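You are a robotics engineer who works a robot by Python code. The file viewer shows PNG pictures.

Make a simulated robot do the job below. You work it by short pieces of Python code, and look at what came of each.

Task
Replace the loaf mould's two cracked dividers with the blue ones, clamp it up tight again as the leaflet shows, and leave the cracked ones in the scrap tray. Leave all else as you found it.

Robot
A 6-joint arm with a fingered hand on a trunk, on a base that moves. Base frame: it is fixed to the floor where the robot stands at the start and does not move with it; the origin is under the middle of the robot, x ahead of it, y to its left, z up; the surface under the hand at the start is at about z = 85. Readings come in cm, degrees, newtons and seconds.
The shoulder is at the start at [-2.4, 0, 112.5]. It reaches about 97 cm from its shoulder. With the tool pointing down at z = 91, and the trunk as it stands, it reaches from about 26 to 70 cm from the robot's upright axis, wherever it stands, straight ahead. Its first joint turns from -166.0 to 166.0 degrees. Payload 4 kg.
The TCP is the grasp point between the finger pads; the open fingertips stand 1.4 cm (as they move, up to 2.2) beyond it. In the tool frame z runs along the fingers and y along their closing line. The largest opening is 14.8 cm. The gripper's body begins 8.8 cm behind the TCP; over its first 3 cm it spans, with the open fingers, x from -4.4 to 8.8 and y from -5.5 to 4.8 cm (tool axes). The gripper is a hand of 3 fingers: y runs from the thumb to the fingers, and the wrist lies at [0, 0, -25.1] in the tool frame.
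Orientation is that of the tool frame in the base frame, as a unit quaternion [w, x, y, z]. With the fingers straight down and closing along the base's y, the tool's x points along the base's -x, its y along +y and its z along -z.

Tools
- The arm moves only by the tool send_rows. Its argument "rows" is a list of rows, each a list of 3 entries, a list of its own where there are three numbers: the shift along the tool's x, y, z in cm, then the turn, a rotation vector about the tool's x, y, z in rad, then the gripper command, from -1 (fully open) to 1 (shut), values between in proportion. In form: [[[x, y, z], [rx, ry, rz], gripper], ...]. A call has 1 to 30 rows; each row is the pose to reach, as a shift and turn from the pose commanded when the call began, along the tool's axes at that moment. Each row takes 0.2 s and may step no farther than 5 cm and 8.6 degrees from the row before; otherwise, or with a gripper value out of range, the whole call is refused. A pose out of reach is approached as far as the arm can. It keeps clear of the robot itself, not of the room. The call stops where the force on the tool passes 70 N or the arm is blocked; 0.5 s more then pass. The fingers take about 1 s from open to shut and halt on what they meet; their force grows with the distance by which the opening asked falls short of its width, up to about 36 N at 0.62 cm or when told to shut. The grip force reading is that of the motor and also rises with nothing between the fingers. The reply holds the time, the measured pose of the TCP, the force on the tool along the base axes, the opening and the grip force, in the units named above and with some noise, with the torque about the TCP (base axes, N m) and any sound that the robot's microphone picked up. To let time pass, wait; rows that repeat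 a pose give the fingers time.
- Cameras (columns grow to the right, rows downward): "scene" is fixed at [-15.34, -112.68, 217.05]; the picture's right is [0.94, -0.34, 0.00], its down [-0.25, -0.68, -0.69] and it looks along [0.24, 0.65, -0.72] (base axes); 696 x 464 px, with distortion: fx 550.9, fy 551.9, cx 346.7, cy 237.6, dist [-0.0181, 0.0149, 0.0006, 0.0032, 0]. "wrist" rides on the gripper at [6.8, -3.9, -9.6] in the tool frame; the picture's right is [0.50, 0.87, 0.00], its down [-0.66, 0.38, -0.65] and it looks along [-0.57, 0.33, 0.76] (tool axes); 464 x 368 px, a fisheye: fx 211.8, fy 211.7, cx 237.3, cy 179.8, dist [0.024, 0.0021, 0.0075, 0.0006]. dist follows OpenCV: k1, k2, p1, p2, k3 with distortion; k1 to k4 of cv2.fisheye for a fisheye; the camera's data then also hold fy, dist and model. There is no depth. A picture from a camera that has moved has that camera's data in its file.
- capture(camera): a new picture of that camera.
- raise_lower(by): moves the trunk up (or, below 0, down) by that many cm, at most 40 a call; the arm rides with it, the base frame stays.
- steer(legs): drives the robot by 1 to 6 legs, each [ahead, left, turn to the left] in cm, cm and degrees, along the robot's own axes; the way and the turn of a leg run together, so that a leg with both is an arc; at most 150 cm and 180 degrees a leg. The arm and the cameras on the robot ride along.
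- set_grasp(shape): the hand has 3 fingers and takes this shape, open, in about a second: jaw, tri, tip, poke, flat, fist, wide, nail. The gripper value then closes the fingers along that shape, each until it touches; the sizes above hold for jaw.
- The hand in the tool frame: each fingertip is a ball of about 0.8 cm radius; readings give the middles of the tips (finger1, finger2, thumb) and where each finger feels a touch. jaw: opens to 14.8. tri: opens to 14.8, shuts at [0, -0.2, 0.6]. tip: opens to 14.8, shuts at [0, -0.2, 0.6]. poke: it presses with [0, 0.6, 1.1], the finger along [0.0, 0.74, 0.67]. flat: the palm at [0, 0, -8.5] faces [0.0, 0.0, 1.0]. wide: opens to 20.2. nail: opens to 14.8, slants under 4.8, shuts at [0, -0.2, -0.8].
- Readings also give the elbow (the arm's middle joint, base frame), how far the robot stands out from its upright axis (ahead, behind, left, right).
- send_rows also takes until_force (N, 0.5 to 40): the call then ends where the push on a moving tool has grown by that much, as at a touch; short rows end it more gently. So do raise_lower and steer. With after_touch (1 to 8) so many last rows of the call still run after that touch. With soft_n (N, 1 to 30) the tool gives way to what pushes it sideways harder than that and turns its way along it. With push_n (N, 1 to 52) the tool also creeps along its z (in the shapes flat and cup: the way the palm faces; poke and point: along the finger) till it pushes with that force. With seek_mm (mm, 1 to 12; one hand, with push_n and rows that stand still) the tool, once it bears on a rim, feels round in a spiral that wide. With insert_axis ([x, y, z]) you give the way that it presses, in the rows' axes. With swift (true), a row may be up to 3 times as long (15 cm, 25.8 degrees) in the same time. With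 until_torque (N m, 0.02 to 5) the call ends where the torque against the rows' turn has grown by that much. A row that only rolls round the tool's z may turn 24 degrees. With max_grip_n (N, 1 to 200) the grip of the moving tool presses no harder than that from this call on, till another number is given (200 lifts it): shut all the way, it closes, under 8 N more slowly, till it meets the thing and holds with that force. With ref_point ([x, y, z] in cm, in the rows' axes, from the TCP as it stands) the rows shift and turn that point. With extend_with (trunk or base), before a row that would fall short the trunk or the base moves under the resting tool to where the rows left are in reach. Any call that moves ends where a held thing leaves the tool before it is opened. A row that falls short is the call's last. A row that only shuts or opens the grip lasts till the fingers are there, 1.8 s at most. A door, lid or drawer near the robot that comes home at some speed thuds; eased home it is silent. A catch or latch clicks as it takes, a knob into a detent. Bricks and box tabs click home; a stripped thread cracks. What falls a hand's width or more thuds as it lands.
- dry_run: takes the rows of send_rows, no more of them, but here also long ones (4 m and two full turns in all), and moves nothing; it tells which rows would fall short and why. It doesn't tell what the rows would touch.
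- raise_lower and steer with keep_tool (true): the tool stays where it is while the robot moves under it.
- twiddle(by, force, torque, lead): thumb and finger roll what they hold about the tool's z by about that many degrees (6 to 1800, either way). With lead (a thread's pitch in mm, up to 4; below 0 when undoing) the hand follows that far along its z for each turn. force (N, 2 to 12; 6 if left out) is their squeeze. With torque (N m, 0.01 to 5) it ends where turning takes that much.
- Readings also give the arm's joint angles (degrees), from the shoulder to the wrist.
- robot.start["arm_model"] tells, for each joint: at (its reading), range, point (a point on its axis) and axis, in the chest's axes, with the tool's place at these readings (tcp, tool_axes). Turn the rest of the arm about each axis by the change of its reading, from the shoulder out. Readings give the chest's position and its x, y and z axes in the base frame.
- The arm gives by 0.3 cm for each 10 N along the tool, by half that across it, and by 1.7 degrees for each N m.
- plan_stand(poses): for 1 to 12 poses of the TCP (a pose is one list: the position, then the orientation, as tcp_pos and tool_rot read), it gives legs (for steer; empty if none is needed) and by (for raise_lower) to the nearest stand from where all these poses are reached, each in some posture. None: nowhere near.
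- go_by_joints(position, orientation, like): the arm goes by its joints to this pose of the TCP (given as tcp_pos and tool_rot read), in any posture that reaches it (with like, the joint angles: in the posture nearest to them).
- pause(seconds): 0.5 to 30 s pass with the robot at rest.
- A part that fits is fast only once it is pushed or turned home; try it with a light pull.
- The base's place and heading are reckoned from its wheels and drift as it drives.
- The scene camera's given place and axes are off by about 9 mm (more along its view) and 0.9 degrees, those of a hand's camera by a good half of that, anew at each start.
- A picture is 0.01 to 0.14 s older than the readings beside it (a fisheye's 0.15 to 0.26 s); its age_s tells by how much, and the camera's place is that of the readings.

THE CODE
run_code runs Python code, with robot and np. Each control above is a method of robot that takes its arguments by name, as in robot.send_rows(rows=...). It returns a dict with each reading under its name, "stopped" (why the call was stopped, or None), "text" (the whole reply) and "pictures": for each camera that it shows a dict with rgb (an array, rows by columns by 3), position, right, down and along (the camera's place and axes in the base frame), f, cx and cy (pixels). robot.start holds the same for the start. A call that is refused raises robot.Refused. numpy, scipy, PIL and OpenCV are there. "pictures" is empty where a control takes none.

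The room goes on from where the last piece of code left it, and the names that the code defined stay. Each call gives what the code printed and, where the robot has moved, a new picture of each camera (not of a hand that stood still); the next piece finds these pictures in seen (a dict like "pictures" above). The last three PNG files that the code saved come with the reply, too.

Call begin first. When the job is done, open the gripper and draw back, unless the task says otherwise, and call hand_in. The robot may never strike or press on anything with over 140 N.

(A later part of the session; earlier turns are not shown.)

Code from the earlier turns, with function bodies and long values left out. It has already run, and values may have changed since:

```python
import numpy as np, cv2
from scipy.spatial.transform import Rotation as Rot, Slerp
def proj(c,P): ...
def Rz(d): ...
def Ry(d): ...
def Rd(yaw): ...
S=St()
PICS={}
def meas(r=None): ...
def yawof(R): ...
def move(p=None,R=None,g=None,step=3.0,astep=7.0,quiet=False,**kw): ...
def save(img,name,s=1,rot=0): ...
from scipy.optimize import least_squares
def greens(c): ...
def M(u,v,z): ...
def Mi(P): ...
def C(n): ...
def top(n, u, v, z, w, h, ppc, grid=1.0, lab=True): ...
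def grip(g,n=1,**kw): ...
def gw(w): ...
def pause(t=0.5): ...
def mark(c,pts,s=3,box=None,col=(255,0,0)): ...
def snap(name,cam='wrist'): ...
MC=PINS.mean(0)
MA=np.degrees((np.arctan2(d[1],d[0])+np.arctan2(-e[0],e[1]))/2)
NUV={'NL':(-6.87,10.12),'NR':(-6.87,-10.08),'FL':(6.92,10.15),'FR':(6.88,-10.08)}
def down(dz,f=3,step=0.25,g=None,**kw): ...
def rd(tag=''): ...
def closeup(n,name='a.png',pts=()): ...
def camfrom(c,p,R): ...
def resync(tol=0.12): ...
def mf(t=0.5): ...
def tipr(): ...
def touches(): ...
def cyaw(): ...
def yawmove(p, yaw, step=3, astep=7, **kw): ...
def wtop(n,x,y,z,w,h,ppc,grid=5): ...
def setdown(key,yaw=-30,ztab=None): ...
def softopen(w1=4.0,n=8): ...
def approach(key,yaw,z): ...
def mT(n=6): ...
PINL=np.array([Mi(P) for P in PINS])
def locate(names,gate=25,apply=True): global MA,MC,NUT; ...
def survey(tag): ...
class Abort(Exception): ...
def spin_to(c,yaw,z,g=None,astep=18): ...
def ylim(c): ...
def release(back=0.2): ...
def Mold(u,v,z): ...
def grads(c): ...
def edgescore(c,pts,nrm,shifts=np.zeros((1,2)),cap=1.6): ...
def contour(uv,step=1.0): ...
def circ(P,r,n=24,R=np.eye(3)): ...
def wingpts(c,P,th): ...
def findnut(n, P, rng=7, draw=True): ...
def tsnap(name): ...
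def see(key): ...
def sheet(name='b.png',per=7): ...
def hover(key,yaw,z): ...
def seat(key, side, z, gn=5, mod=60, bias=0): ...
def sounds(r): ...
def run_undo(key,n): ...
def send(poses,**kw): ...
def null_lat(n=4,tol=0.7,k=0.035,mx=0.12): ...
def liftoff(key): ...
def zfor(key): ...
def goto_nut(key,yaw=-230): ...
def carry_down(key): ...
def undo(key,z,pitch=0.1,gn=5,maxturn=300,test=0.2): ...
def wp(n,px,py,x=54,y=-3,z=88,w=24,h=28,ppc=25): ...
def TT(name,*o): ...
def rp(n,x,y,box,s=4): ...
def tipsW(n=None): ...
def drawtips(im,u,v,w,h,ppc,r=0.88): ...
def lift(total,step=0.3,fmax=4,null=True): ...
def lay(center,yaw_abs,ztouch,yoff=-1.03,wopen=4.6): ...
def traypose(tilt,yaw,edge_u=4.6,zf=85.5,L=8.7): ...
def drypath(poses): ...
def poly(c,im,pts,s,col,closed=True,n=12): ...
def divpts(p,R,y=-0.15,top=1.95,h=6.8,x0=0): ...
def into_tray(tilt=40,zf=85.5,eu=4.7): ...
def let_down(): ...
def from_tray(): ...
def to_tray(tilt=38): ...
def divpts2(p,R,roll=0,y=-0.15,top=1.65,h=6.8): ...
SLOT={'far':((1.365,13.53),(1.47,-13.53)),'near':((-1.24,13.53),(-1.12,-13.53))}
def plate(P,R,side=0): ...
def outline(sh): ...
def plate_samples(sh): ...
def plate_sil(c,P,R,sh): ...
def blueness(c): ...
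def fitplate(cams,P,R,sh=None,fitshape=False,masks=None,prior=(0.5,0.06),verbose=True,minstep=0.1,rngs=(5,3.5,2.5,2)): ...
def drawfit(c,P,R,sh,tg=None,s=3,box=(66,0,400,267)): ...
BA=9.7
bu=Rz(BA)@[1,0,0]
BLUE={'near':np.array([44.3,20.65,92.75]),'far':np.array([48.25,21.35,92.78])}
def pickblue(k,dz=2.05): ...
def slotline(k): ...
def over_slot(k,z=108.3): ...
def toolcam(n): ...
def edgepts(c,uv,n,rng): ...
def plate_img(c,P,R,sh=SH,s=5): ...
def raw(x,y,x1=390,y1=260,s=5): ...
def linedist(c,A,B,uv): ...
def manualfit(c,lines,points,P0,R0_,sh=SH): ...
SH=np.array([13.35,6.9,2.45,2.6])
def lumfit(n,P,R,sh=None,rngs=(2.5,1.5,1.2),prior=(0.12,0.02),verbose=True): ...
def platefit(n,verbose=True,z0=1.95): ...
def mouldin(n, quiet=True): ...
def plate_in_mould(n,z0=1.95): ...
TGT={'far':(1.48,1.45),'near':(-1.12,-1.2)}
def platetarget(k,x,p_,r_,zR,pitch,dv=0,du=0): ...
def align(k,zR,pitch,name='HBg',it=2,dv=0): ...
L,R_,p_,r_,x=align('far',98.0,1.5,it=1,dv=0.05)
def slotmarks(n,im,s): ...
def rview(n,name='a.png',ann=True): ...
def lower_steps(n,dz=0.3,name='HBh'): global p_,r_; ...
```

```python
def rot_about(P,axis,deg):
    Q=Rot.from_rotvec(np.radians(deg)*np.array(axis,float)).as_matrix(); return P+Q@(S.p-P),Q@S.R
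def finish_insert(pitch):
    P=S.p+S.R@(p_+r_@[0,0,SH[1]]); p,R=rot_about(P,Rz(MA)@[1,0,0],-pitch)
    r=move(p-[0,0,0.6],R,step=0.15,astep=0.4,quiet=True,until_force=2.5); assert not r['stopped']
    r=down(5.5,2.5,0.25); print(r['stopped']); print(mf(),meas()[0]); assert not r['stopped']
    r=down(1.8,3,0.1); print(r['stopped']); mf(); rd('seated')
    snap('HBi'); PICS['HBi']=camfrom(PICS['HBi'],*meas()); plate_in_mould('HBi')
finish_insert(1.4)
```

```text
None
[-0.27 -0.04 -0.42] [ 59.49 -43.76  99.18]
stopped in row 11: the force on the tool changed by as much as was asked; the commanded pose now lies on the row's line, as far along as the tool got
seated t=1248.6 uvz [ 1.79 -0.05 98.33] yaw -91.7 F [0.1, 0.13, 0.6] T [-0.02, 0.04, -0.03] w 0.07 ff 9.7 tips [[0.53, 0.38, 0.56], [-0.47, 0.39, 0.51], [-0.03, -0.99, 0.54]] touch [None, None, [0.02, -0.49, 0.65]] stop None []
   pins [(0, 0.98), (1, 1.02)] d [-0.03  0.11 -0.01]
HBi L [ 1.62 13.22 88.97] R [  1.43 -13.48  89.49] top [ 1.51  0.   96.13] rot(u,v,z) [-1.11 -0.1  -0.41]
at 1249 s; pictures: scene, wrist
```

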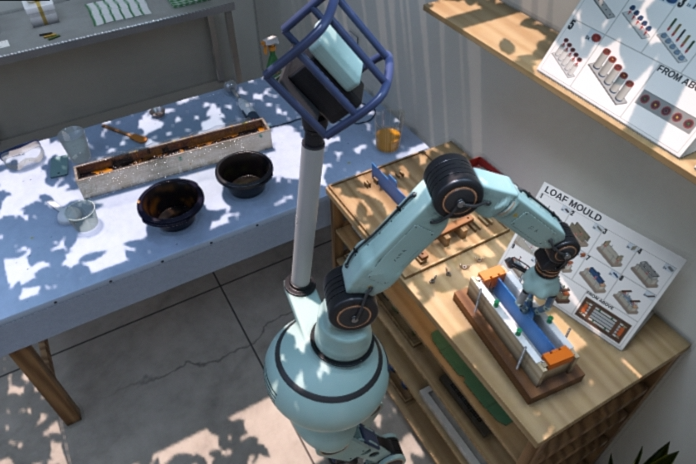

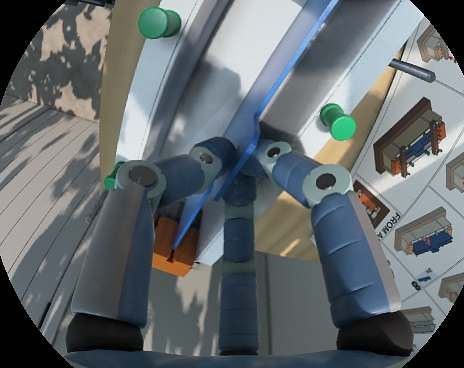

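```python
send([(S.p,S.R,gw(w)) for w in (0.7,1.2,1.7,2.0)]); rd()
r=move(S.p+[0,0,3.5],step=0.5,quiet=True,until_force=3); print(r['stopped'])
move(S.p+[0,0,4],Rd(MA-90),quiet=True); tsnap('I1')
move([50,0,106],Rd(BA-90),quiet=True); move(BLUE['far']+bu*0.22+[0,0,9],quiet=True)
def pickblue(k,dz=2.05,gn=10):
    p=BLUE[k]+bu*0.22; move(p+[0,0,5.0],Rd(BA-90),g=gw(2.4),quiet=True); resync(0.08); move(p+[0,0,4.6],Rd(BA-90),quiet=True)
    r=down(4.6-dz,3,0.15); print(r['stopped'],meas()[0]-BLUE[k])
    assert meas()[0][2]<BLUE[k][2]+dz+0.35
    grip(1.0,max_grip_n=8); pause(1.0); rd('grip'); print(null_lat()); grip(1.0,max_grip_n=gn); pause(); rd()
    lift(3.0,0.75,fmax=3); move(S.p+[0,0,9],step=1.2,quiet=True); tsnap('HB_'+k); rd()
pickblue('far'); platefit('HB_far')
save(PICS['I1']['rgb'],'a.png',2,2)
```

```text
t=1251.0 uvz [ 1.8  -0.05 98.31] yaw -91.7 F [-0.18, 0.14, 0.35] T [0.04, 0.02, -0.01] w 2.05 ff 0.0 tips [[1.64, 0.91, 0.52], [-1.54, 0.87, 0.55], [-0.06, -1.93, 0.6]] touch None stop None []
None
None [0.43 0.13 2.03]
grip t=1267.6 uvz [-5.19 65.74 94.8 ] yaw -83.8 F [-0.14, -0.1, -0.15] T [0.0, 0.02, -0.02] w 0.22 ff 8.3 tips [[0.64, 0.53, 0.49], [-0.52, 0.52, 0.62], [0.02, -1.03, 0.61]] touch [[0.22, 0.12, 0.62], [-0.36, 0.09, 0.61], [-0.01, -0.39, 0.65]] stop None []
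[0.04 0.03 0.12]
 t=1269.0 uvz [-5.19 65.74 94.8 ] yaw -83.8 F [-0.17, -0.3, 0.18] T [0.01, 0.02, -0.02] w 0.26 ff 10.0 tips [[0.64, 0.53, 0.49], [-0.61, 0.39, 0.59], [0.02, -1.03, 0.61]] touch [[0.29, 0.12, 0.59], [-0.27, 0.09, 0.66], [-0.03, -0.34, 0.56]] stop None []
0.8 [-0.12 -0.38 -0.75] [0.0, -0.01, 0.03] 0.26 [0.83 0.72 1.03]
1.5 [-0.23 -0.14 -0.38] [-0.02, 0.0, 0.02] 0.26 [0.83 0.72 1.03]
2.2 [-0.15 -0.06 -0.91] [-0.02, 0.04, -0.03] 0.26 [0.83 0.72 1.03]
3.0 [ 0.    0.23 -0.42] [-0.02, -0.01, 0.03] 0.26 [0.83 0.72 1.03]
 t=1275.8 uvz [ -5.38  65.57 106.78] yaw -83.8 F [-0.11, 0.18, -0.73] T [0.0, -0.01, 0.02] w 0.26 ff 10.0 tips [[0.64, 0.53, 0.49], [-0.6, 0.38, 0.48], [0.02, -1.03, 0.61]] touch [[0.32, 0.12, 0.59], [-0.3, 0.11, 0.67], [-0.09, -0.42, 0.58]] stop None []
HB_far sc 6.82 P [ 0.12 -0.24  2.12] rot [-1.63 -0.43  0.18] ends L [13.42  0.    9.12] R [-13.28  -0.08   8.92]
at 1276 s; pictures: scene, wrist, a.png
```

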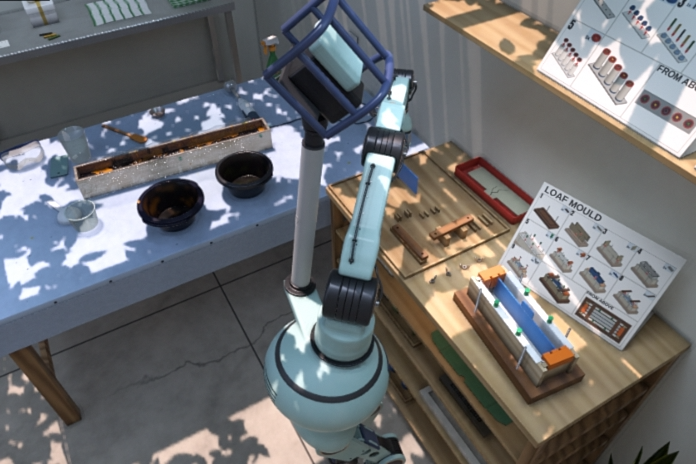

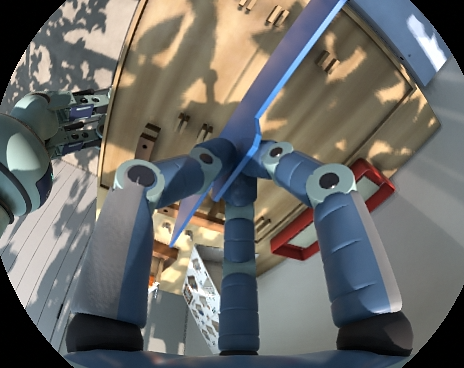

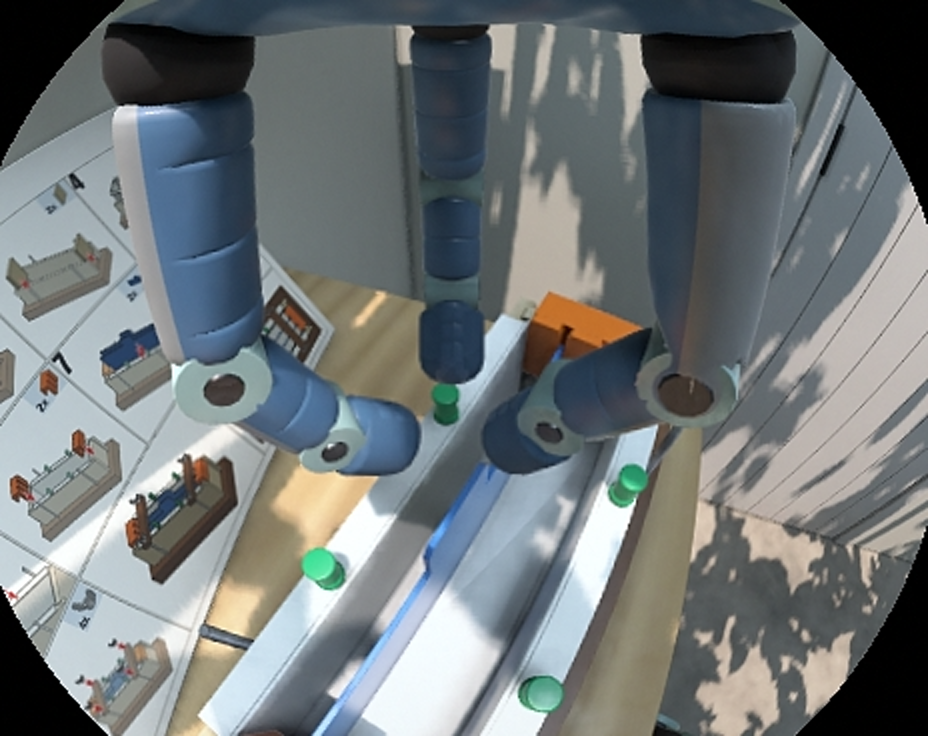

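```python
over_slot('near',108.6); platefit('HBa'); platefit('HBb')
L,R_,p_,r_,x=align('near',98.9,1.5,it=1)
L,R_,p_,r_,x=align('near',98.0,1.5,it=1,dv=0.03)
save(plate_img(toolcam('HBg'),p_,r_,s=4)[0:260*4,150*4:390*4],'a.png',1,2)
save(robot.capture(camera='scene')['pictures']['scene']['rgb'][245:385,465:590],'b.png',6)
```

```text
t=1286.6 uvz [ -1.03   0.05 108.78] yaw -90.0 F [0.26, -0.15, -0.8] T [-0.01, 0.01, 0.01] w 0.23 ff 9.8 tips [[0.5, 0.4, 0.47], [-0.6, 0.38, 0.48], [0.02, -1.03, 0.61]] touch [None, None, [-0.02, -0.31, 0.63]] stop None []
HBa sc 6.17 P [ 0.15 -0.27  1.96] rot [-1.74 -0.91  0.24] ends L [13.39 -0.01  9.07] R [-13.31  -0.12   8.64]
HBb sc 5.56 P [ 0.22 -0.28  1.97] rot [-1.84 -0.48  0.27] ends L [13.51  0.01  8.97] R [-13.19  -0.12   8.75]
   pins [(0, 0.93), (1, 1.04), (2, 0.96)] d [ 0.01  0.08 -0.03]
HBg L [-1.02 13.4  99.71] R [ -1.19 -13.29 100.04] top [ -1.31   0.14 106.77] rot(u,v,z) [-0.71 -1.74 -0.34]
   move [ 0.15 -0.29 -0.65] [1.43 1.42 0.19]
   pins [(0, 0.93), (1, 1.04), (2, 0.95)] d [0.04 0.15 0.05]
HBg L [-1.11 13.29 99.28] R [ -1.14 -13.41  98.99] top [ -1.2   -0.14 106.04] rot(u,v,z) [ 0.62 -0.58 -0.07]
   pins [(0, 0.92), (1, 1.04), (2, 0.99)] d [0.03 0.16 0.01]
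HBg L [-1.1  13.25 99.2 ] R [ -1.13 -13.45  98.97] top [ -1.17  -0.16 105.99] rot(u,v,z) [ 0.49 -0.5  -0.07]
   move [-0.04  0.08 -0.75] [ 0.31  0.12 -0.1 ]
   pins [(0, 0.92), (1, 1.04), (2, 0.97)] d [0.   0.09 0.03]
HBg L [-1.16 13.46 98.76] R [ -1.15 -13.24  98.23] top [ -1.19  -0.03 105.39] rot(u,v,z) [ 1.14 -0.32  0.02]
at 1291 s; pictures: scene, wrist, a.png, b.png
```

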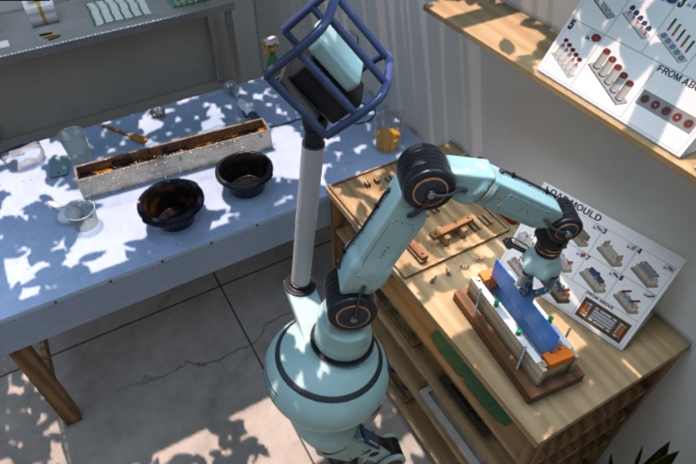

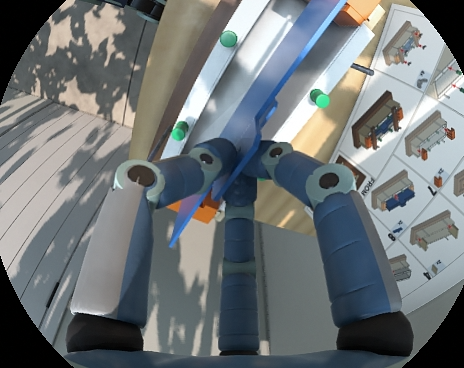

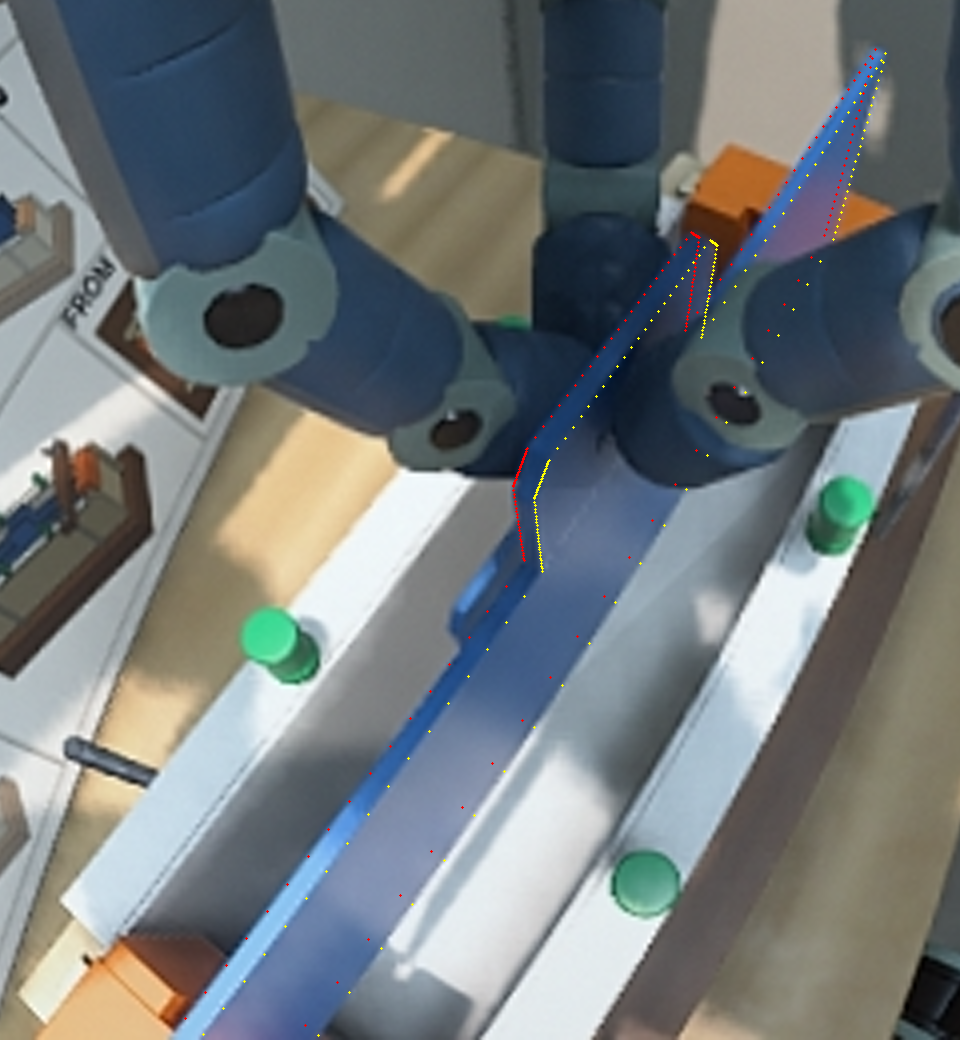

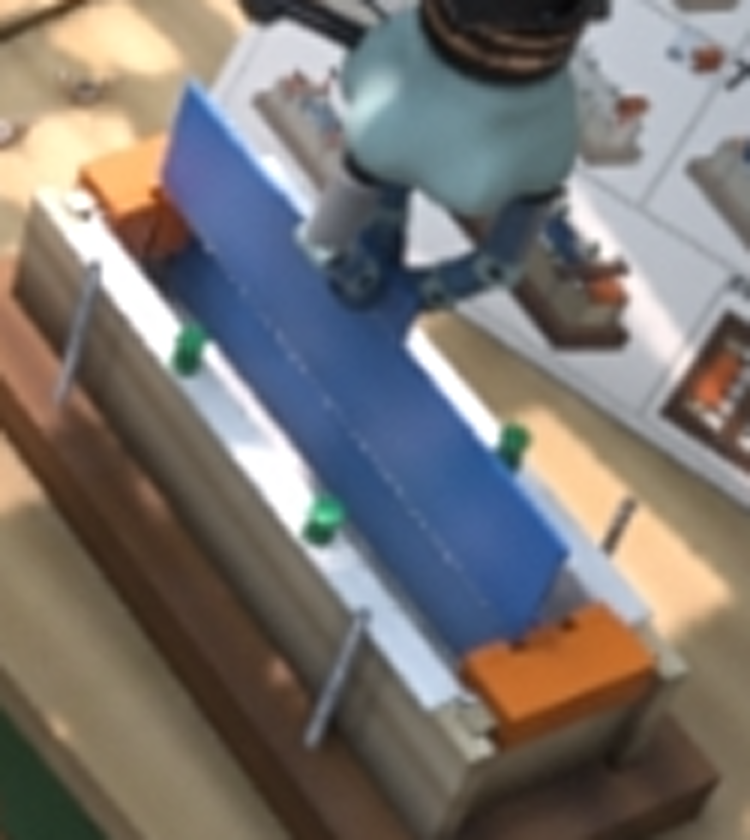

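```python
move(S.p+Rz(MA)@[0,-0.07,0],quiet=True)
if lower_steps(7): finish_insert(1.6)
```

```text
pins [(0, 0.93), (1, 1.04), (2, 0.94)] d [0.03 0.11 0.08]
HBh L [-1.15 13.42 98.36] R [ -1.18 -13.28  97.92] top [ -1.2   -0.05 105.04] rot(u,v,z) [ 0.96 -0.29 -0.08]
   F [-0.18  0.03 -0.69] T [0.0, 0.0, -0.01] shift in grip [ 0.03 -0.18  0.06]
   pins [(0, 0.94), (1, 1.04), (2, 1.0)] d [0.03 0.17 0.  ]
HBh L [-1.18 13.42 98.27] R [ -1.17 -13.27  97.56] top [ -1.2   -0.11 104.81] rot(u,v,z) [ 1.53 -0.25  0.01]
   F [-0.12  0.02 -0.74] T [-0.01, -0.01, 0.0] shift in grip [-0.04  0.48 -0.11]
   pins [(0, 0.93), (1, 1.04), (2, 0.96)] d [0.04 0.15 0.01]
HBh L [-1.16 13.47 97.9 ] R [ -1.18 -13.22  97.3 ] top [ -1.2   -0.03 104.5 ] rot(u,v,z) [ 1.3  -0.25 -0.05]
   F [-0.15 -0.1  -0.65] T [-0.04, 0.01, 0.01] shift in grip [-0.01 -0.22  0.06]
   pins [(0, 0.92), (1, 1.02), (2, 0.9)] d [0.04 0.12 0.03]
HBh L [-1.15 13.47 97.44] R [ -1.2  -13.22  96.89] top [ -1.21  -0.02 104.07] rot(u,v,z) [ 1.17 -0.27 -0.1 ]
   F [-0.35 -0.01 -1.1 ] T [-0.02, -0.03, -0.03] shift in grip [-0.01 -0.13  0.03]
   pins [(0, 0.93), (1, 1.03), (2, 0.91)] d [-0.07  0.03  0.08]
HBh L [-1.16 13.45 97.14] R [ -1.19 -13.25  96.59] top [ -1.2   -0.04 103.76] rot(u,v,z) [ 1.18 -0.27 -0.06]
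   F [-0.05 -0.01 -0.69] T [0.0, 0.01, 0.02] shift in grip [-0.    0.01 -0.01]
   pins [(0, 0.93), (1, 1.05), (2, 0.97)] d [0.03 0.12 0.03]
HBh L [-1.18 13.46 96.92] R [ -1.18 -13.24  96.35] top [ -1.21  -0.04 103.54] rot(u,v,z) [ 1.22 -0.25 -0.02]
   F [ 0.13  0.17 -0.6 ] T [0.0, 0.01, 0.02] shift in grip [0.02 0.04 0.01]
   pins [(0, 0.93), (1, 1.02), (2, 0.97)] d [-0.01  0.07  0.05]
HBh L [-1.17 13.44 96.53] R [ -1.18 -13.26  96.  ] top [ -1.21  -0.05 103.16] rot(u,v,z) [ 1.15 -0.25 -0.04]
   F [ 0.14 -0.1  -0.8 ] T [0.01, -0.04, 0.01] shift in grip [-0.01 -0.07  0.01]
None
[ 0.07 -0.15 -0.5 ] [ 57.04 -43.88  99.05]
stopped in row 11: the force on the tool changed by as much as was asked; the commanded pose now lies on the row's line, as far along as the tool got
seated t=1316.2 uvz [-0.87 -0.06 98.27] yaw -89.8 F [-0.11, 0.16, 0.43] T [-0.03, -0.01, -0.01] w 0.25 ff 10.4 tips [[0.5, 0.4, 0.47], [-0.6, 0.38, 0.48], [0.02, -1.03, 0.61]] touch [None, None, [0.04, -0.33, 0.44]] stop None []
   pins [(0, 0.97), (1, 1.03), (3, 0.94)] d [-0.01  0.02  0.15]
HBi L [-1.06 13.38 89.2 ] R [ -1.23 -13.32  89.45] top [-1.16  0.1  96.22] rot(u,v,z) [-0.54 -0.17 -0.35]
at 1317 s; pictures: scene, wrist
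```

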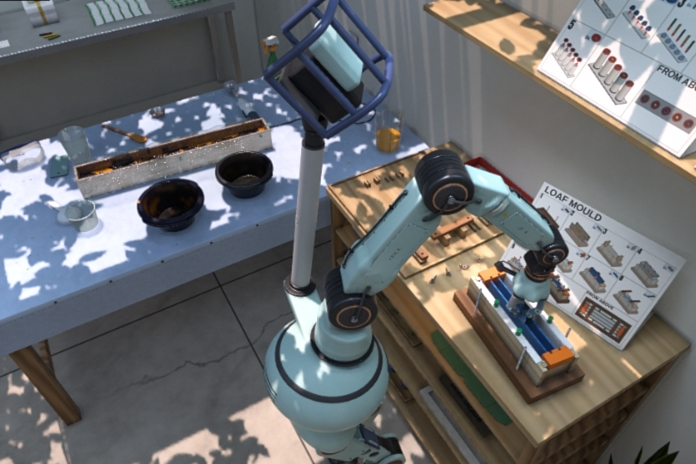

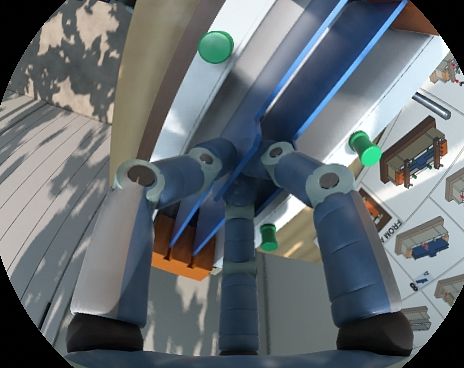

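```python
send([(S.p,S.R,gw(w)) for w in (0.7,1.1,1.4)]); rd()
r=move(S.p+[0,0,3.5],step=0.4,quiet=True,until_force=3); print(r['stopped'])
move(S.p+[0,0,4],Rd(MA-90),quiet=True)
nm=survey('S4'); locate(nm,12)
save(np.vstack([top(n,0,0,96.2,34,18,32) for n in (nm[0],nm[2])]),'a.png')
tl=[]
for key in ('NL','FL','NR','FR'):
    tl.append(np.hstack([top(n,*NUV[key],98.7,3,3,70,grid=0.5,lab=False) for n in nm+['K1','K2','K3','K4']]))
    for k in range(7): cv2.drawMarker(tl[-1],(105+210*k,105),(0,255,0),cv2.MARKER_CROSS,8)
save(np.vstack(tl),'b.png')
```

```text
t=1318.3 uvz [-0.87 -0.06 98.27] yaw -89.8 F [0.19, 0.09, 0.01] T [-0.02, -0.02, -0.03] w 1.51 ff 0.1 tips [[1.2, 0.77, 0.47], [-1.42, 0.84, 0.62], [-0.07, -1.5, 0.57]] touch None stop None []
None
mould [ 57.83 -43.84   3.44] shift [ 0.05 -0.    0.02] n 12 rms 0.52
at 1332 s; pictures: scene, wrist, a.png, b.png
```

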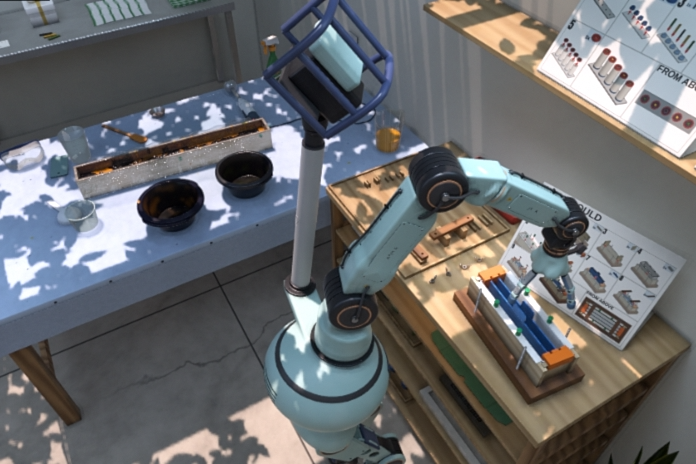

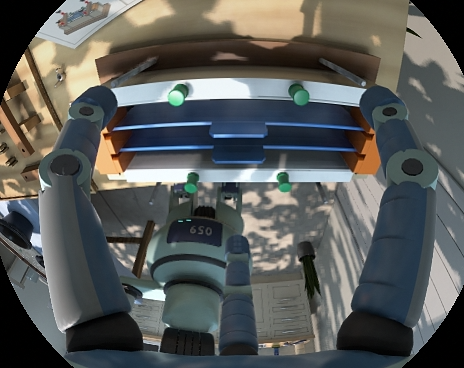

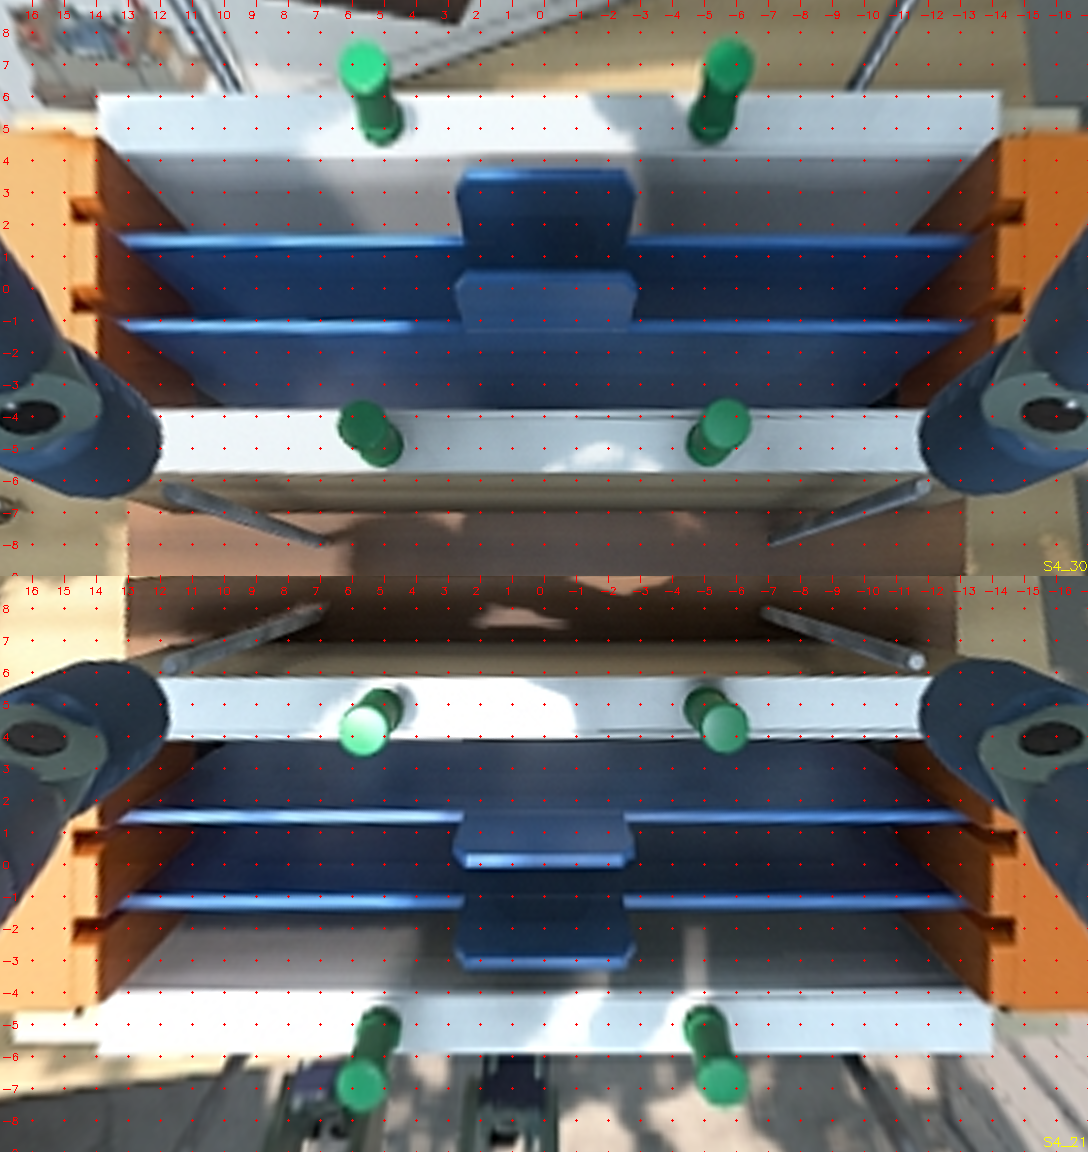

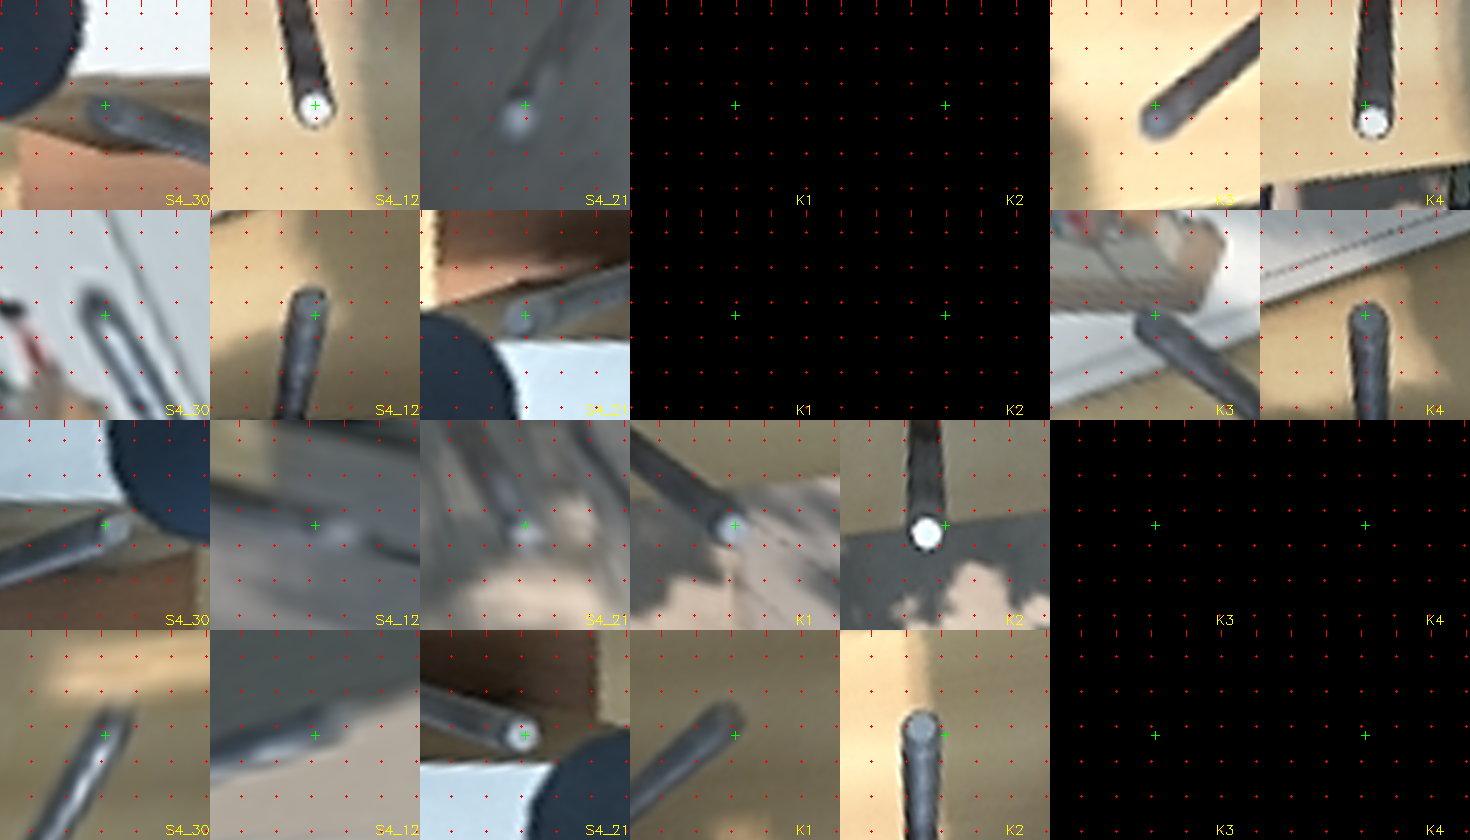

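```python
NUV={'NL':(-6.86,10.0),'FL':(6.84,10.0),'NR':(-6.76,-10.03),'FR':(6.92,-10.02)}; NUT={k:M(u,v,0) for k,(u,v) in NUV.items()}
BS=np.array([8.4,1.29,6.85,0.44])
def bar_samples(bs):
    L,W,hx,hr=bs; pts=[];tg=[]
    for a,b,k in (((-L+.2,W),(L-.2,W),40),((-L+.2,-W),(L-.2,-W),40),((L,-W+.2),(L,W-.2),10),((-L,-W+.2),(-L,W-.2),10)):
        a=np.r_[a,0];b=np.r_[b,0]; pts+=list(np.linspace(a,b,k)); tg+=[(b-a)/np.linalg.norm(b-a)]*k
    for e in (1,-1):
        for t in np.linspace(0,2*np.pi,20,endpoint=False): pts.append([e*hx+hr*np.cos(t),hr*np.sin(t),0]); tg.append([-np.sin(t),np.cos(t),0])
    return np.array(pts),np.array(tg)
def barfit(c,P,R,bs=None,fitshape=False,rngs=(4,2.5,1.5,1.2),prior=((0.4,0.4,0.08),(0.02,0.02,0.05)),verbose=True):
    bs=BS if bs is None else bs; x=np.zeros(10 if fitshape else 6)
    pose=lambda x:(P+R@x[:3],R@Rot.from_rotvec(x[3:6]).as_matrix(),bs+x[6:] if fitshape else bs)
    def pj(x,d=0): p_,r_,b=pose(x); pts,tg=bar_samples(b); return proj(c,p_+(pts+d*tg)@r_.T)
    for rng in rngs:
        uv=pj(x); t=pj(x,0.02)-uv; t/=np.linalg.norm(t,axis=1)[:,None]; nn=np.c_[t[:,1],-t[:,0]]
        d,g,ok=edgepts(c,uv,nn,rng); ok&=(g>5)&(uv[:,1]>4); T_=uv+nn*d[:,None]
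        s_=least_squares(lambda x:np.r_[((pj(x)-T_)*nn).sum(1)[ok],x[:3]/prior[0]*0.4,x[3:6]/prior[1]*0.4,x[6:]/0.2*0.4],x,loss='cauchy',f_scale=0.35); x=s_.x
    p_,r_,b=pose(x); H=[p_+r_@np.array([e*b[2],0,0]) for e in (1,-1)]
    if verbose: print('bar P',p_,'rot',np.degrees(x[3:6]),'shape',b,'n',ok.sum(),'med %.2f'%np.median(np.abs(s_.fun)),'holes',H[0],H[1])
    return p_,r_,b,H
def drawbar(c,p_,r_,b,s=3,box=(120,0,380,270)):
    im=mark(c,[],s)
    for q in (proj(c,p_+bar_samples(b)[0]@r_.T)+.5)*s: cv2.circle(im,(int(q[0]),int(q[1])),1,(0,255,255),-1)
    return np.ascontiguousarray(im[box[1]*s:box[3]*s,box[0]*s:box[2]*s][::-1,::-1])
f1=barfit(C('BR3'),M(0.1,-9.87,97.75),Rd(MA-180),fitshape=True); print(Mi(f1[3][0]),Mi(f1[3][1]),mouldin('BR3',False))
f2=barfit(C('BL1'),M(0.0,10.05,97.75),Rd(MA),fitshape=True); print(Mi(f2[3][0]),Mi(f2[3][1]),mouldin('BL1',False))
f3=barfit(toolcam('BR4'),np.array([0.1,-1.05,0.45]),np.eye(3),fitshape=True)
f4=barfit(toolcam('BL4'),np.array([0.0,-1.08,0.5]),np.eye(3),fitshape=True)
f5=barfit(C('BR5'),np.array([58.9,-2.5,90.7]),Rd(-170)); f6=barfit(C('BL5'),np.array([44.5,-2.2,88.3]),Rd(-80.1))
save(np.hstack([drawbar(C('BL1'),*f2[:3]),drawbar(toolcam('BR4'),*f3[:3])]),'a.png')
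save(np.hstack([drawbar(C('BR5'),*f5[:3],s=2),drawbar(C('BL5'),*f6[:3],s=2)]),'b.png')
```

```text
bar P [ 58.53 -53.69  97.76] rot [ 0.09  0.02 -0.32] shape [8.44 1.29 6.96 0.43] n 129 med 0.13 holes [ 65.47 -53.23  97.76] [ 51.59 -54.14  97.76]
   pins [(0, 0.97), (3, 0.95)] d [-0.05  0.19  0.14]
[ 7.06 -9.83 97.76] [-6.85 -9.91 97.76] [ 57.78 -43.65   3.58]
bar P [ 57.1  -33.77  97.75] rot [-0.07 -0.6  -0.18] shape [8.4  1.3  6.86 0.42] n 119 med 0.13 holes [ 50.24 -34.2   97.68] [ 63.95 -33.33  97.82]
   pins [(0, 0.99), (3, 1.03)] d [-0.06  0.02  0.06]
[-7.   10.08 97.68] [ 6.73 10.12 97.82] [ 57.77 -43.82   3.49]
bar P [ 0.22 -1.06  0.44] rot [ 0.13 -2.06 -2.23] shape [8.42 1.37 6.89 0.4 ] n 124 med 0.22 holes [ 7.1  -1.33  0.69] [-6.66 -0.79  0.2 ]
bar P [ 0.21 -1.05  0.49] rot [-1.5  -2.84 -1.19] shape [8.44 1.31 6.93 0.41] n 123 med 0.16 holes [ 7.12 -1.19  0.84] [-6.71 -0.91  0.14]
bar P [59.13 -2.7  90.76] rot [-1.56 -0.91 -2.14] shape [8.4  1.29 6.85 0.44] n 129 med 0.28 holes [65.83 -1.26 90.65] [52.43 -4.14 90.88]
bar P [44.19 -2.29 89.27] rot [-0.34  7.95 -0.82] shape [8.4  1.29 6.85 0.44] n 62 med 0.17 holes [42.93  4.37 90.22] [45.46 -8.96 88.33]
at 1332 s; pictures: a.png, b.png
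```

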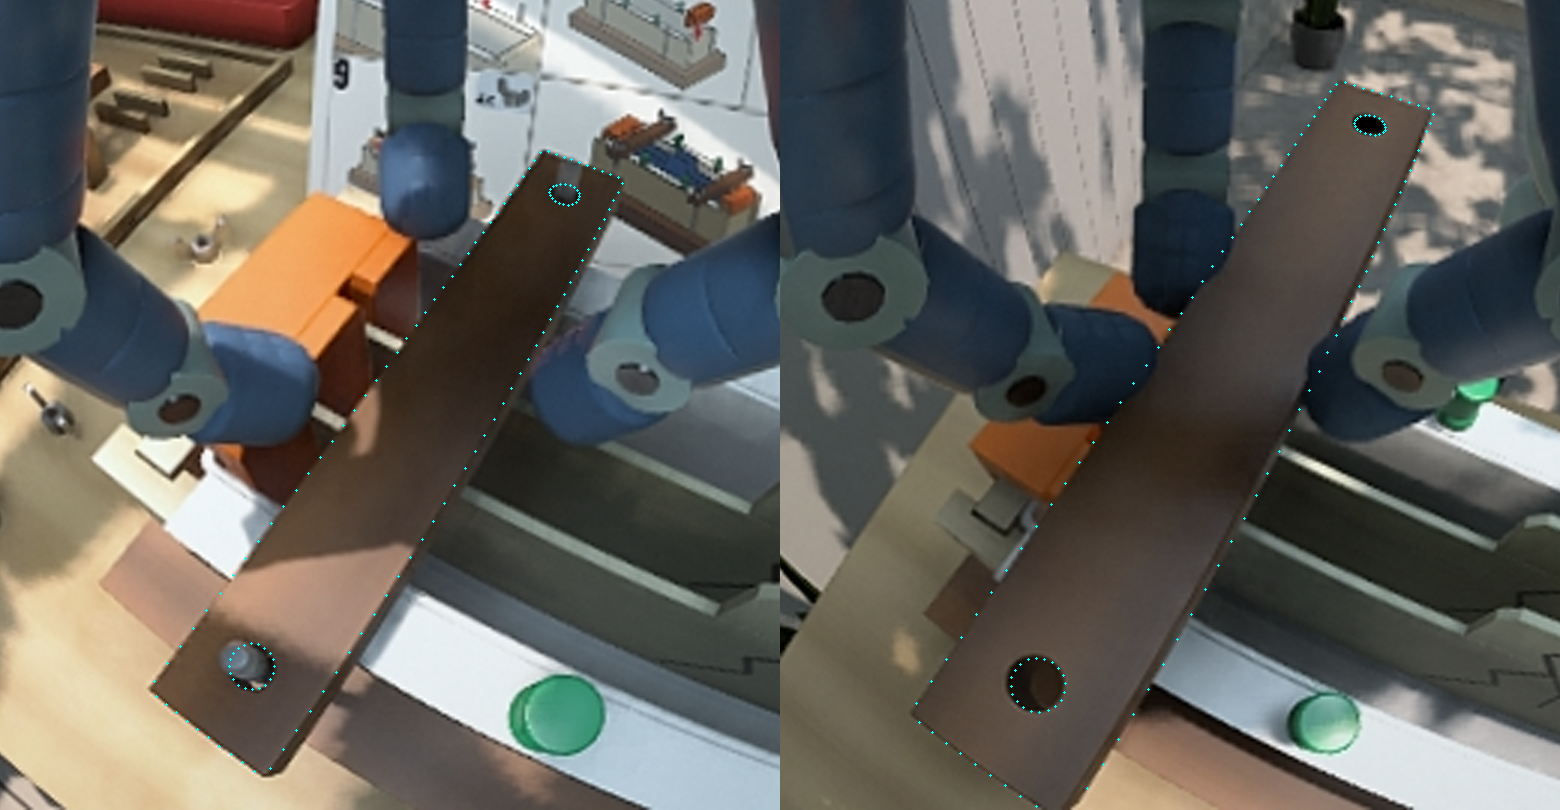

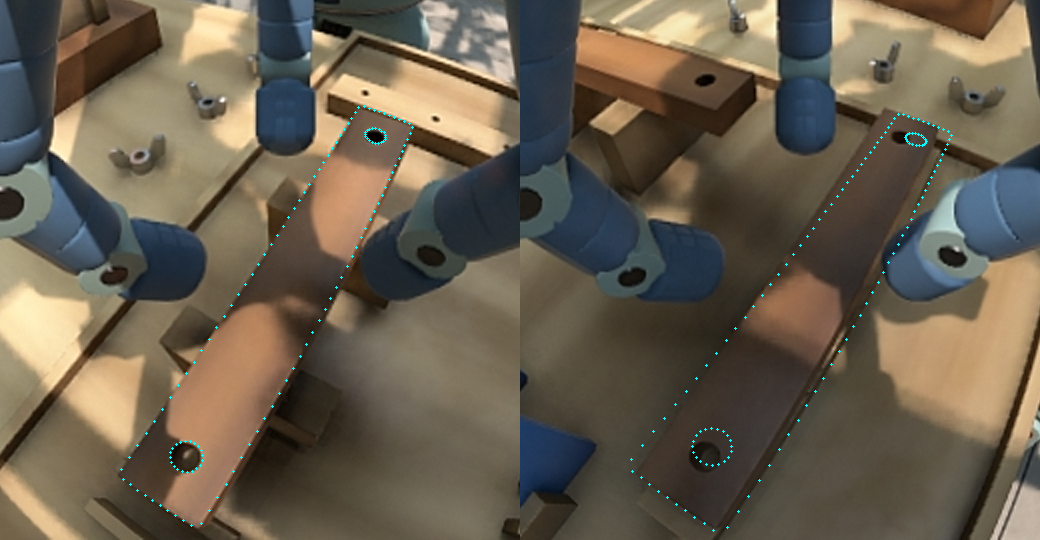

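```python
BS=np.array([8.42,1.3,6.9,0.42])
def barfind(c,P,R,prior=((0.3,0.3,0.08),(0.015,0.015,0.03)),yaws=(-3,-1.5,0,1.5,3),dys=(-0.3,0,0.3),dxs=(0,),pitches=(0,)):
    best=None; pts,tg=bar_samples(BS)
    for yaw in yaws:
      for pt in pitches:
        for dy in dys:
          for dx in dxs:
            f=barfit(c,P+R@[dx,dy,0],R@Rz(yaw)@Ry(pt),rngs=(2.5,1.3),prior=prior,verbose=False)
            uv=proj(c,f[0]+pts@f[1].T); t=proj(c,f[0]+(pts+0.02*tg)@f[1].T)-uv; t/=np.linalg.norm(t,axis=1)[:,None]; nn=np.c_[t[:,1],-t[:,0]]
            sc=edgescore(c,uv[:100],nn[:100])[0]+edgescore(c,uv[100:],nn[100:])[0]
            if best is None or sc>best[0]: best=(sc,f)
    return best[1],best[0]
def pickbar(P,yaw_abs,name):
    R=Rd(yaw_abs); p=np.array(P,float)+R@[0,0.7,0]
    move([S.p[0],S.p[1],max(S.p[2],104)],quiet=True); grip(gw(4.4),max_grip_n=6)
    yawmove([p[0],p[1],104],yaw_abs-MA); move(p+[0,0,3.0],R,step=2,quiet=True); tsnap(name)
    f,sc=barfind(C(name),np.array(P,float),R,prior=((0.3,0.3,0.04),(0.004,0.004,0.03)),dxs=(-0.2,0.2)); print(f[0],yawof(f[1]),sc)
    save(drawbar(C(name),*f[:3],s=2),'b.png')
    assert np.linalg.norm(f[0]-P)<0.8
    R=Rd(yawof(f[1])); p=f[0]+R@[0,0.72,0]; p[2]=P[2]+2.2; move(p,R,quiet=True)
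    r=down(2.2-0.5,3,0.12); print(r['stopped']); rd('down')
    assert meas()[0][2]<P[2]+0.85
    if r['stopped']: move(S.p+[0,0,0.1],quiet=True)
    grip(1.0,max_grip_n=6); pause(1.5); rd('grip')
    assert all(t is not None for t in touches())
    lift(1.2,0.4); move(S.p+[0,0,3],step=0.8,quiet=True); pause(1); tsnap(name+'h'); rd()
    f,sc=barfind(toolcam(name+'h'),np.array([0,-1.0,0.5]),np.eye(3),pitches=(-2,0,2)); print(f[0],np.degrees(Rot.from_matrix(f[1]).as_rotvec()),f[3],sc)
    save(drawbar(toolcam(name+'h'),*f[:3]),'a.png'); return f
FB=pickbar([59.13,-2.7,90.76],-167.9,'PR')
```

```text
[59.18 -2.74 90.77] -167.54364103828513 2.828091939577301
None
down t=1344.4 uvz [ 4.1  40.26 91.34] yaw -170.9 F [0.0, -0.7, 0.3] T [-0.02, -0.02, 0.04] w 4.47 ff 0.0 tips [[2.53, 1.51, 0.64], [-2.61, 1.48, 0.65], [-0.01, -3.09, 0.57]] touch None stop None []
grip t=1346.8 uvz [ 4.1  40.27 91.35] yaw -170.9 F [-0.15, 0.02, -0.02] T [-0.02, -0.01, -0.02] w 3.45 ff 6.1 tips [[1.7, 1.0, 0.37], [-1.53, 0.96, 0.42], [-0.06, -2.8, 0.62]] touch [[1.7, 0.43, 0.44], [-1.46, 0.41, 0.32], [0.04, -2.15, 0.61]] stop None []
0.4 [ 0.15 -0.05 -0.52] [0.02, -0.01, 0.03] 3.45 [1.97 1.71 2.8 ]
0.8 [-0.37 -0.02 -0.62] [0.0, -0.03, 0.01] 3.45 [1.97 1.71 2.8 ]
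1.2 [-0.05 -0.05 -0.44] [-0.04, -0.02, -0.04] 3.45 [1.97 1.71 2.8 ]
 t=1352.8 uvz [ 3.85 40.23 95.53] yaw -170.9 F [0.03, 0.2, -0.53] T [0.02, 0.01, -0.01] w 3.45 ff 6.3 tips [[1.7, 1.0, 0.37], [-1.49, 0.83, 0.39], [-0.06, -2.8, 0.62]] touch [[1.64, 0.44, 0.34], [-1.48, 0.26, 0.39], [-0.05, -2.18, 0.56]] stop None []
[-0.   -0.91  0.47] [-1.28 -1.54  1.19] [array([ 6.89, -0.77,  0.65]), array([-6.9 , -1.06,  0.28])] 2.68679335242616
at 1353 s; pictures: scene, wrist, b.png, a.png
```

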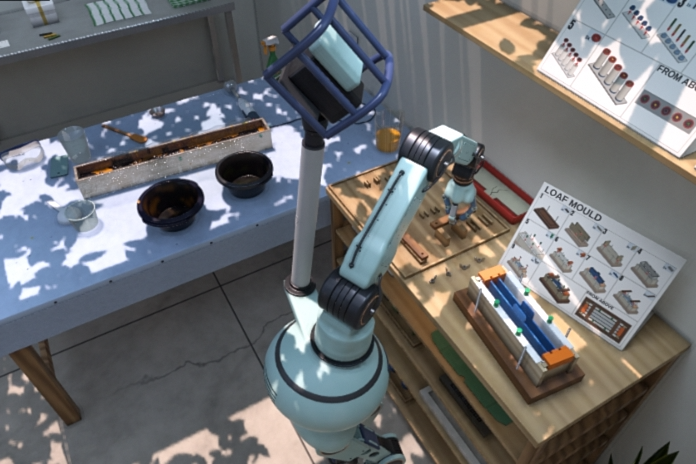

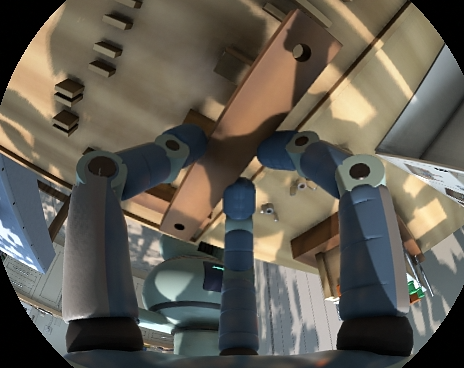

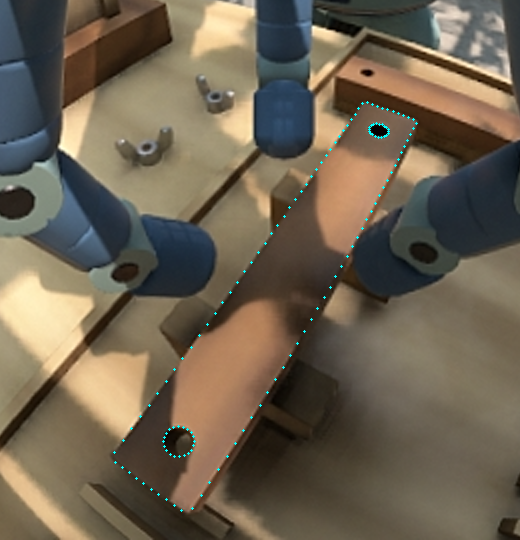

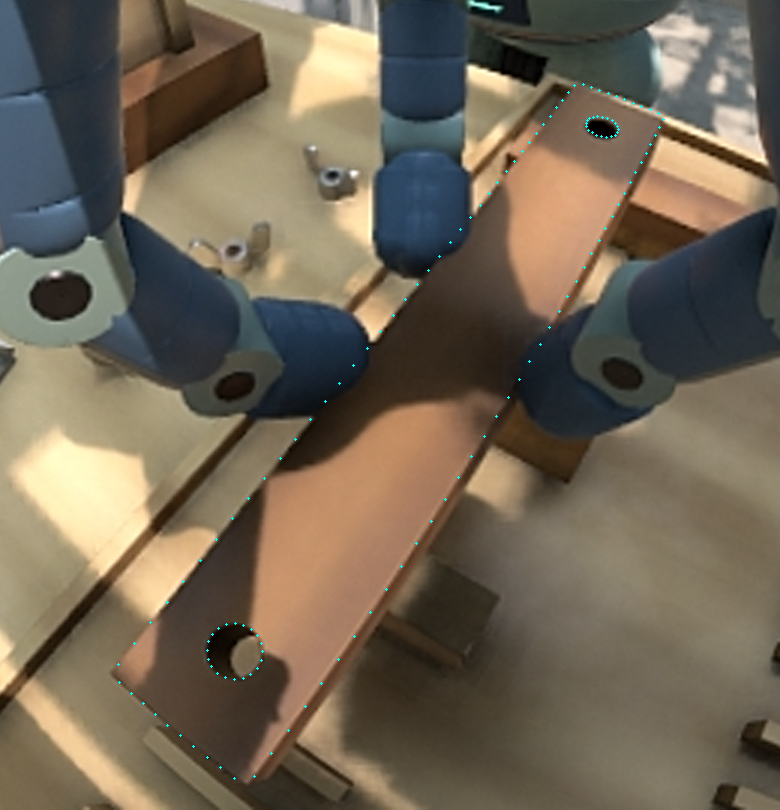

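```python
STUD={'R':(np.array([6.96,-10.0]),np.array([-6.8,-10.06])),'L':(np.array([-6.9,10.0]),np.array([6.87,10.02]))}   # (stud under the +x hole, stud under the -x hole)
def bartarget(side,x,f,ztop):
    W=lambda uv:np.array([x[0],x[1],0])+Rz(x[2])@np.r_[uv,0]
    a,b=[W(s_) for s_ in STUD[side]]; d=a-b; Rw=Rd(np.degrees(np.arctan2(-d[1],-d[0]))); Pw=(a+b)/2+[0,0,ztop]
    rv=Rot.from_matrix(f[1]).as_rotvec(); rv[:2]*=0.6; r_=Rot.from_rotvec(rv).as_matrix()
    R=Rw@r_.T; return Pw-R@f[0],R
def bar_in_mould(n):
    global FB
    FB,sc=barfind(toolcam(n),FB[0],FB[1],yaws=(-1.2,0,1.2),dys=(-0.15,0,0.15)); x=mouldin(n,False); p,R=PICS[n]['tcp']
    g=lambda Q:Rz(-x[2])@(p+R@Q-[x[0],x[1],0]); print(n,'sc %.2f'%sc,'holes',g(FB[3][0]),g(FB[3][1]),'in hand',FB[0],np.degrees(Rot.from_matrix(FB[1]).as_rotvec()))
    return x
def bar_over(side):
    yaw=-180 if side=='R' else 0
    move([S.p[0],S.p[1],104],step=1.5,quiet=True)
    p,R=bartarget(side,[MC[0],MC[1],MA],FB,103.5); yawmove(p,yaw,step=1.8,astep=4)
    p,R=bartarget(side,[MC[0],MC[1],MA],FB,101.2); move(p,R,step=0.6,astep=1,quiet=True)
    for zt in (100.7,100.45):
        tsnap('BO'); x=bar_in_mould('BO'); p,R=bartarget(side,x,FB,zt); print('   move',Rz(-MA)@(p-S.p),np.degrees(Rot.from_matrix(R@S.R.T).as_rotvec()))
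        r=move(p,R,step=0.25,astep=0.7,quiet=True,until_force=2); assert not r['stopped']
    tsnap('BO'); x=bar_in_mould('BO'); barview(side,x)
def barview(side,x,n='BO'):
    im=drawbar(toolcam(n),*FB[:3]); c=C(n); s=12
    W=np.array([x[0],x[1],98.85])+Rz(x[2])@np.r_[STUD[side][0],0]; uv=proj(toolcam(n),FB[3][0]).astype(int)
    z=mark(c,[W],s,(uv[0]-25,max(uv[1]-33,0),uv[0]+25,max(uv[1]-33,0)+67))[::-1,::-1]
    save(np.hstack([im[:804],z[:804]]),'a.png')
bar_over('R')
```

```text
pins [(0, 0.99), (3, 0.95)] d [-0.08  0.09  0.17]
BO sc 2.62 holes [  7.08 -10.21 100.95] [ -6.72 -10.19 101.05] in hand [ 0.02 -0.89  0.54] [-1.06 -1.49  1.39]
   move [-0.09  0.17 -0.29] [-0.38  0.14  0.31]
   pins [(0, 0.98)] d [-0.01  0.21 -0.08]
BO sc 2.63 holes [  7.06  -9.91 100.57] [ -6.74 -10.05 100.72] in hand [ 0.02 -0.9   0.54] [-1.43 -1.55  1.44]
   move [-0.08 -0.06 -0.21] [ 0.54  0.04 -0.33]
   pins [(0, 0.97), (3, 0.92)] d [0.02 0.2  0.09]
BO sc 2.62 holes [  6.97 -10.08 100.33] [ -6.83 -10.05 100.55] in hand [ 0.02 -0.89  0.54] [-1.37 -1.52  1.42]
at 1365 s; pictures: scene, wrist, a.png
```

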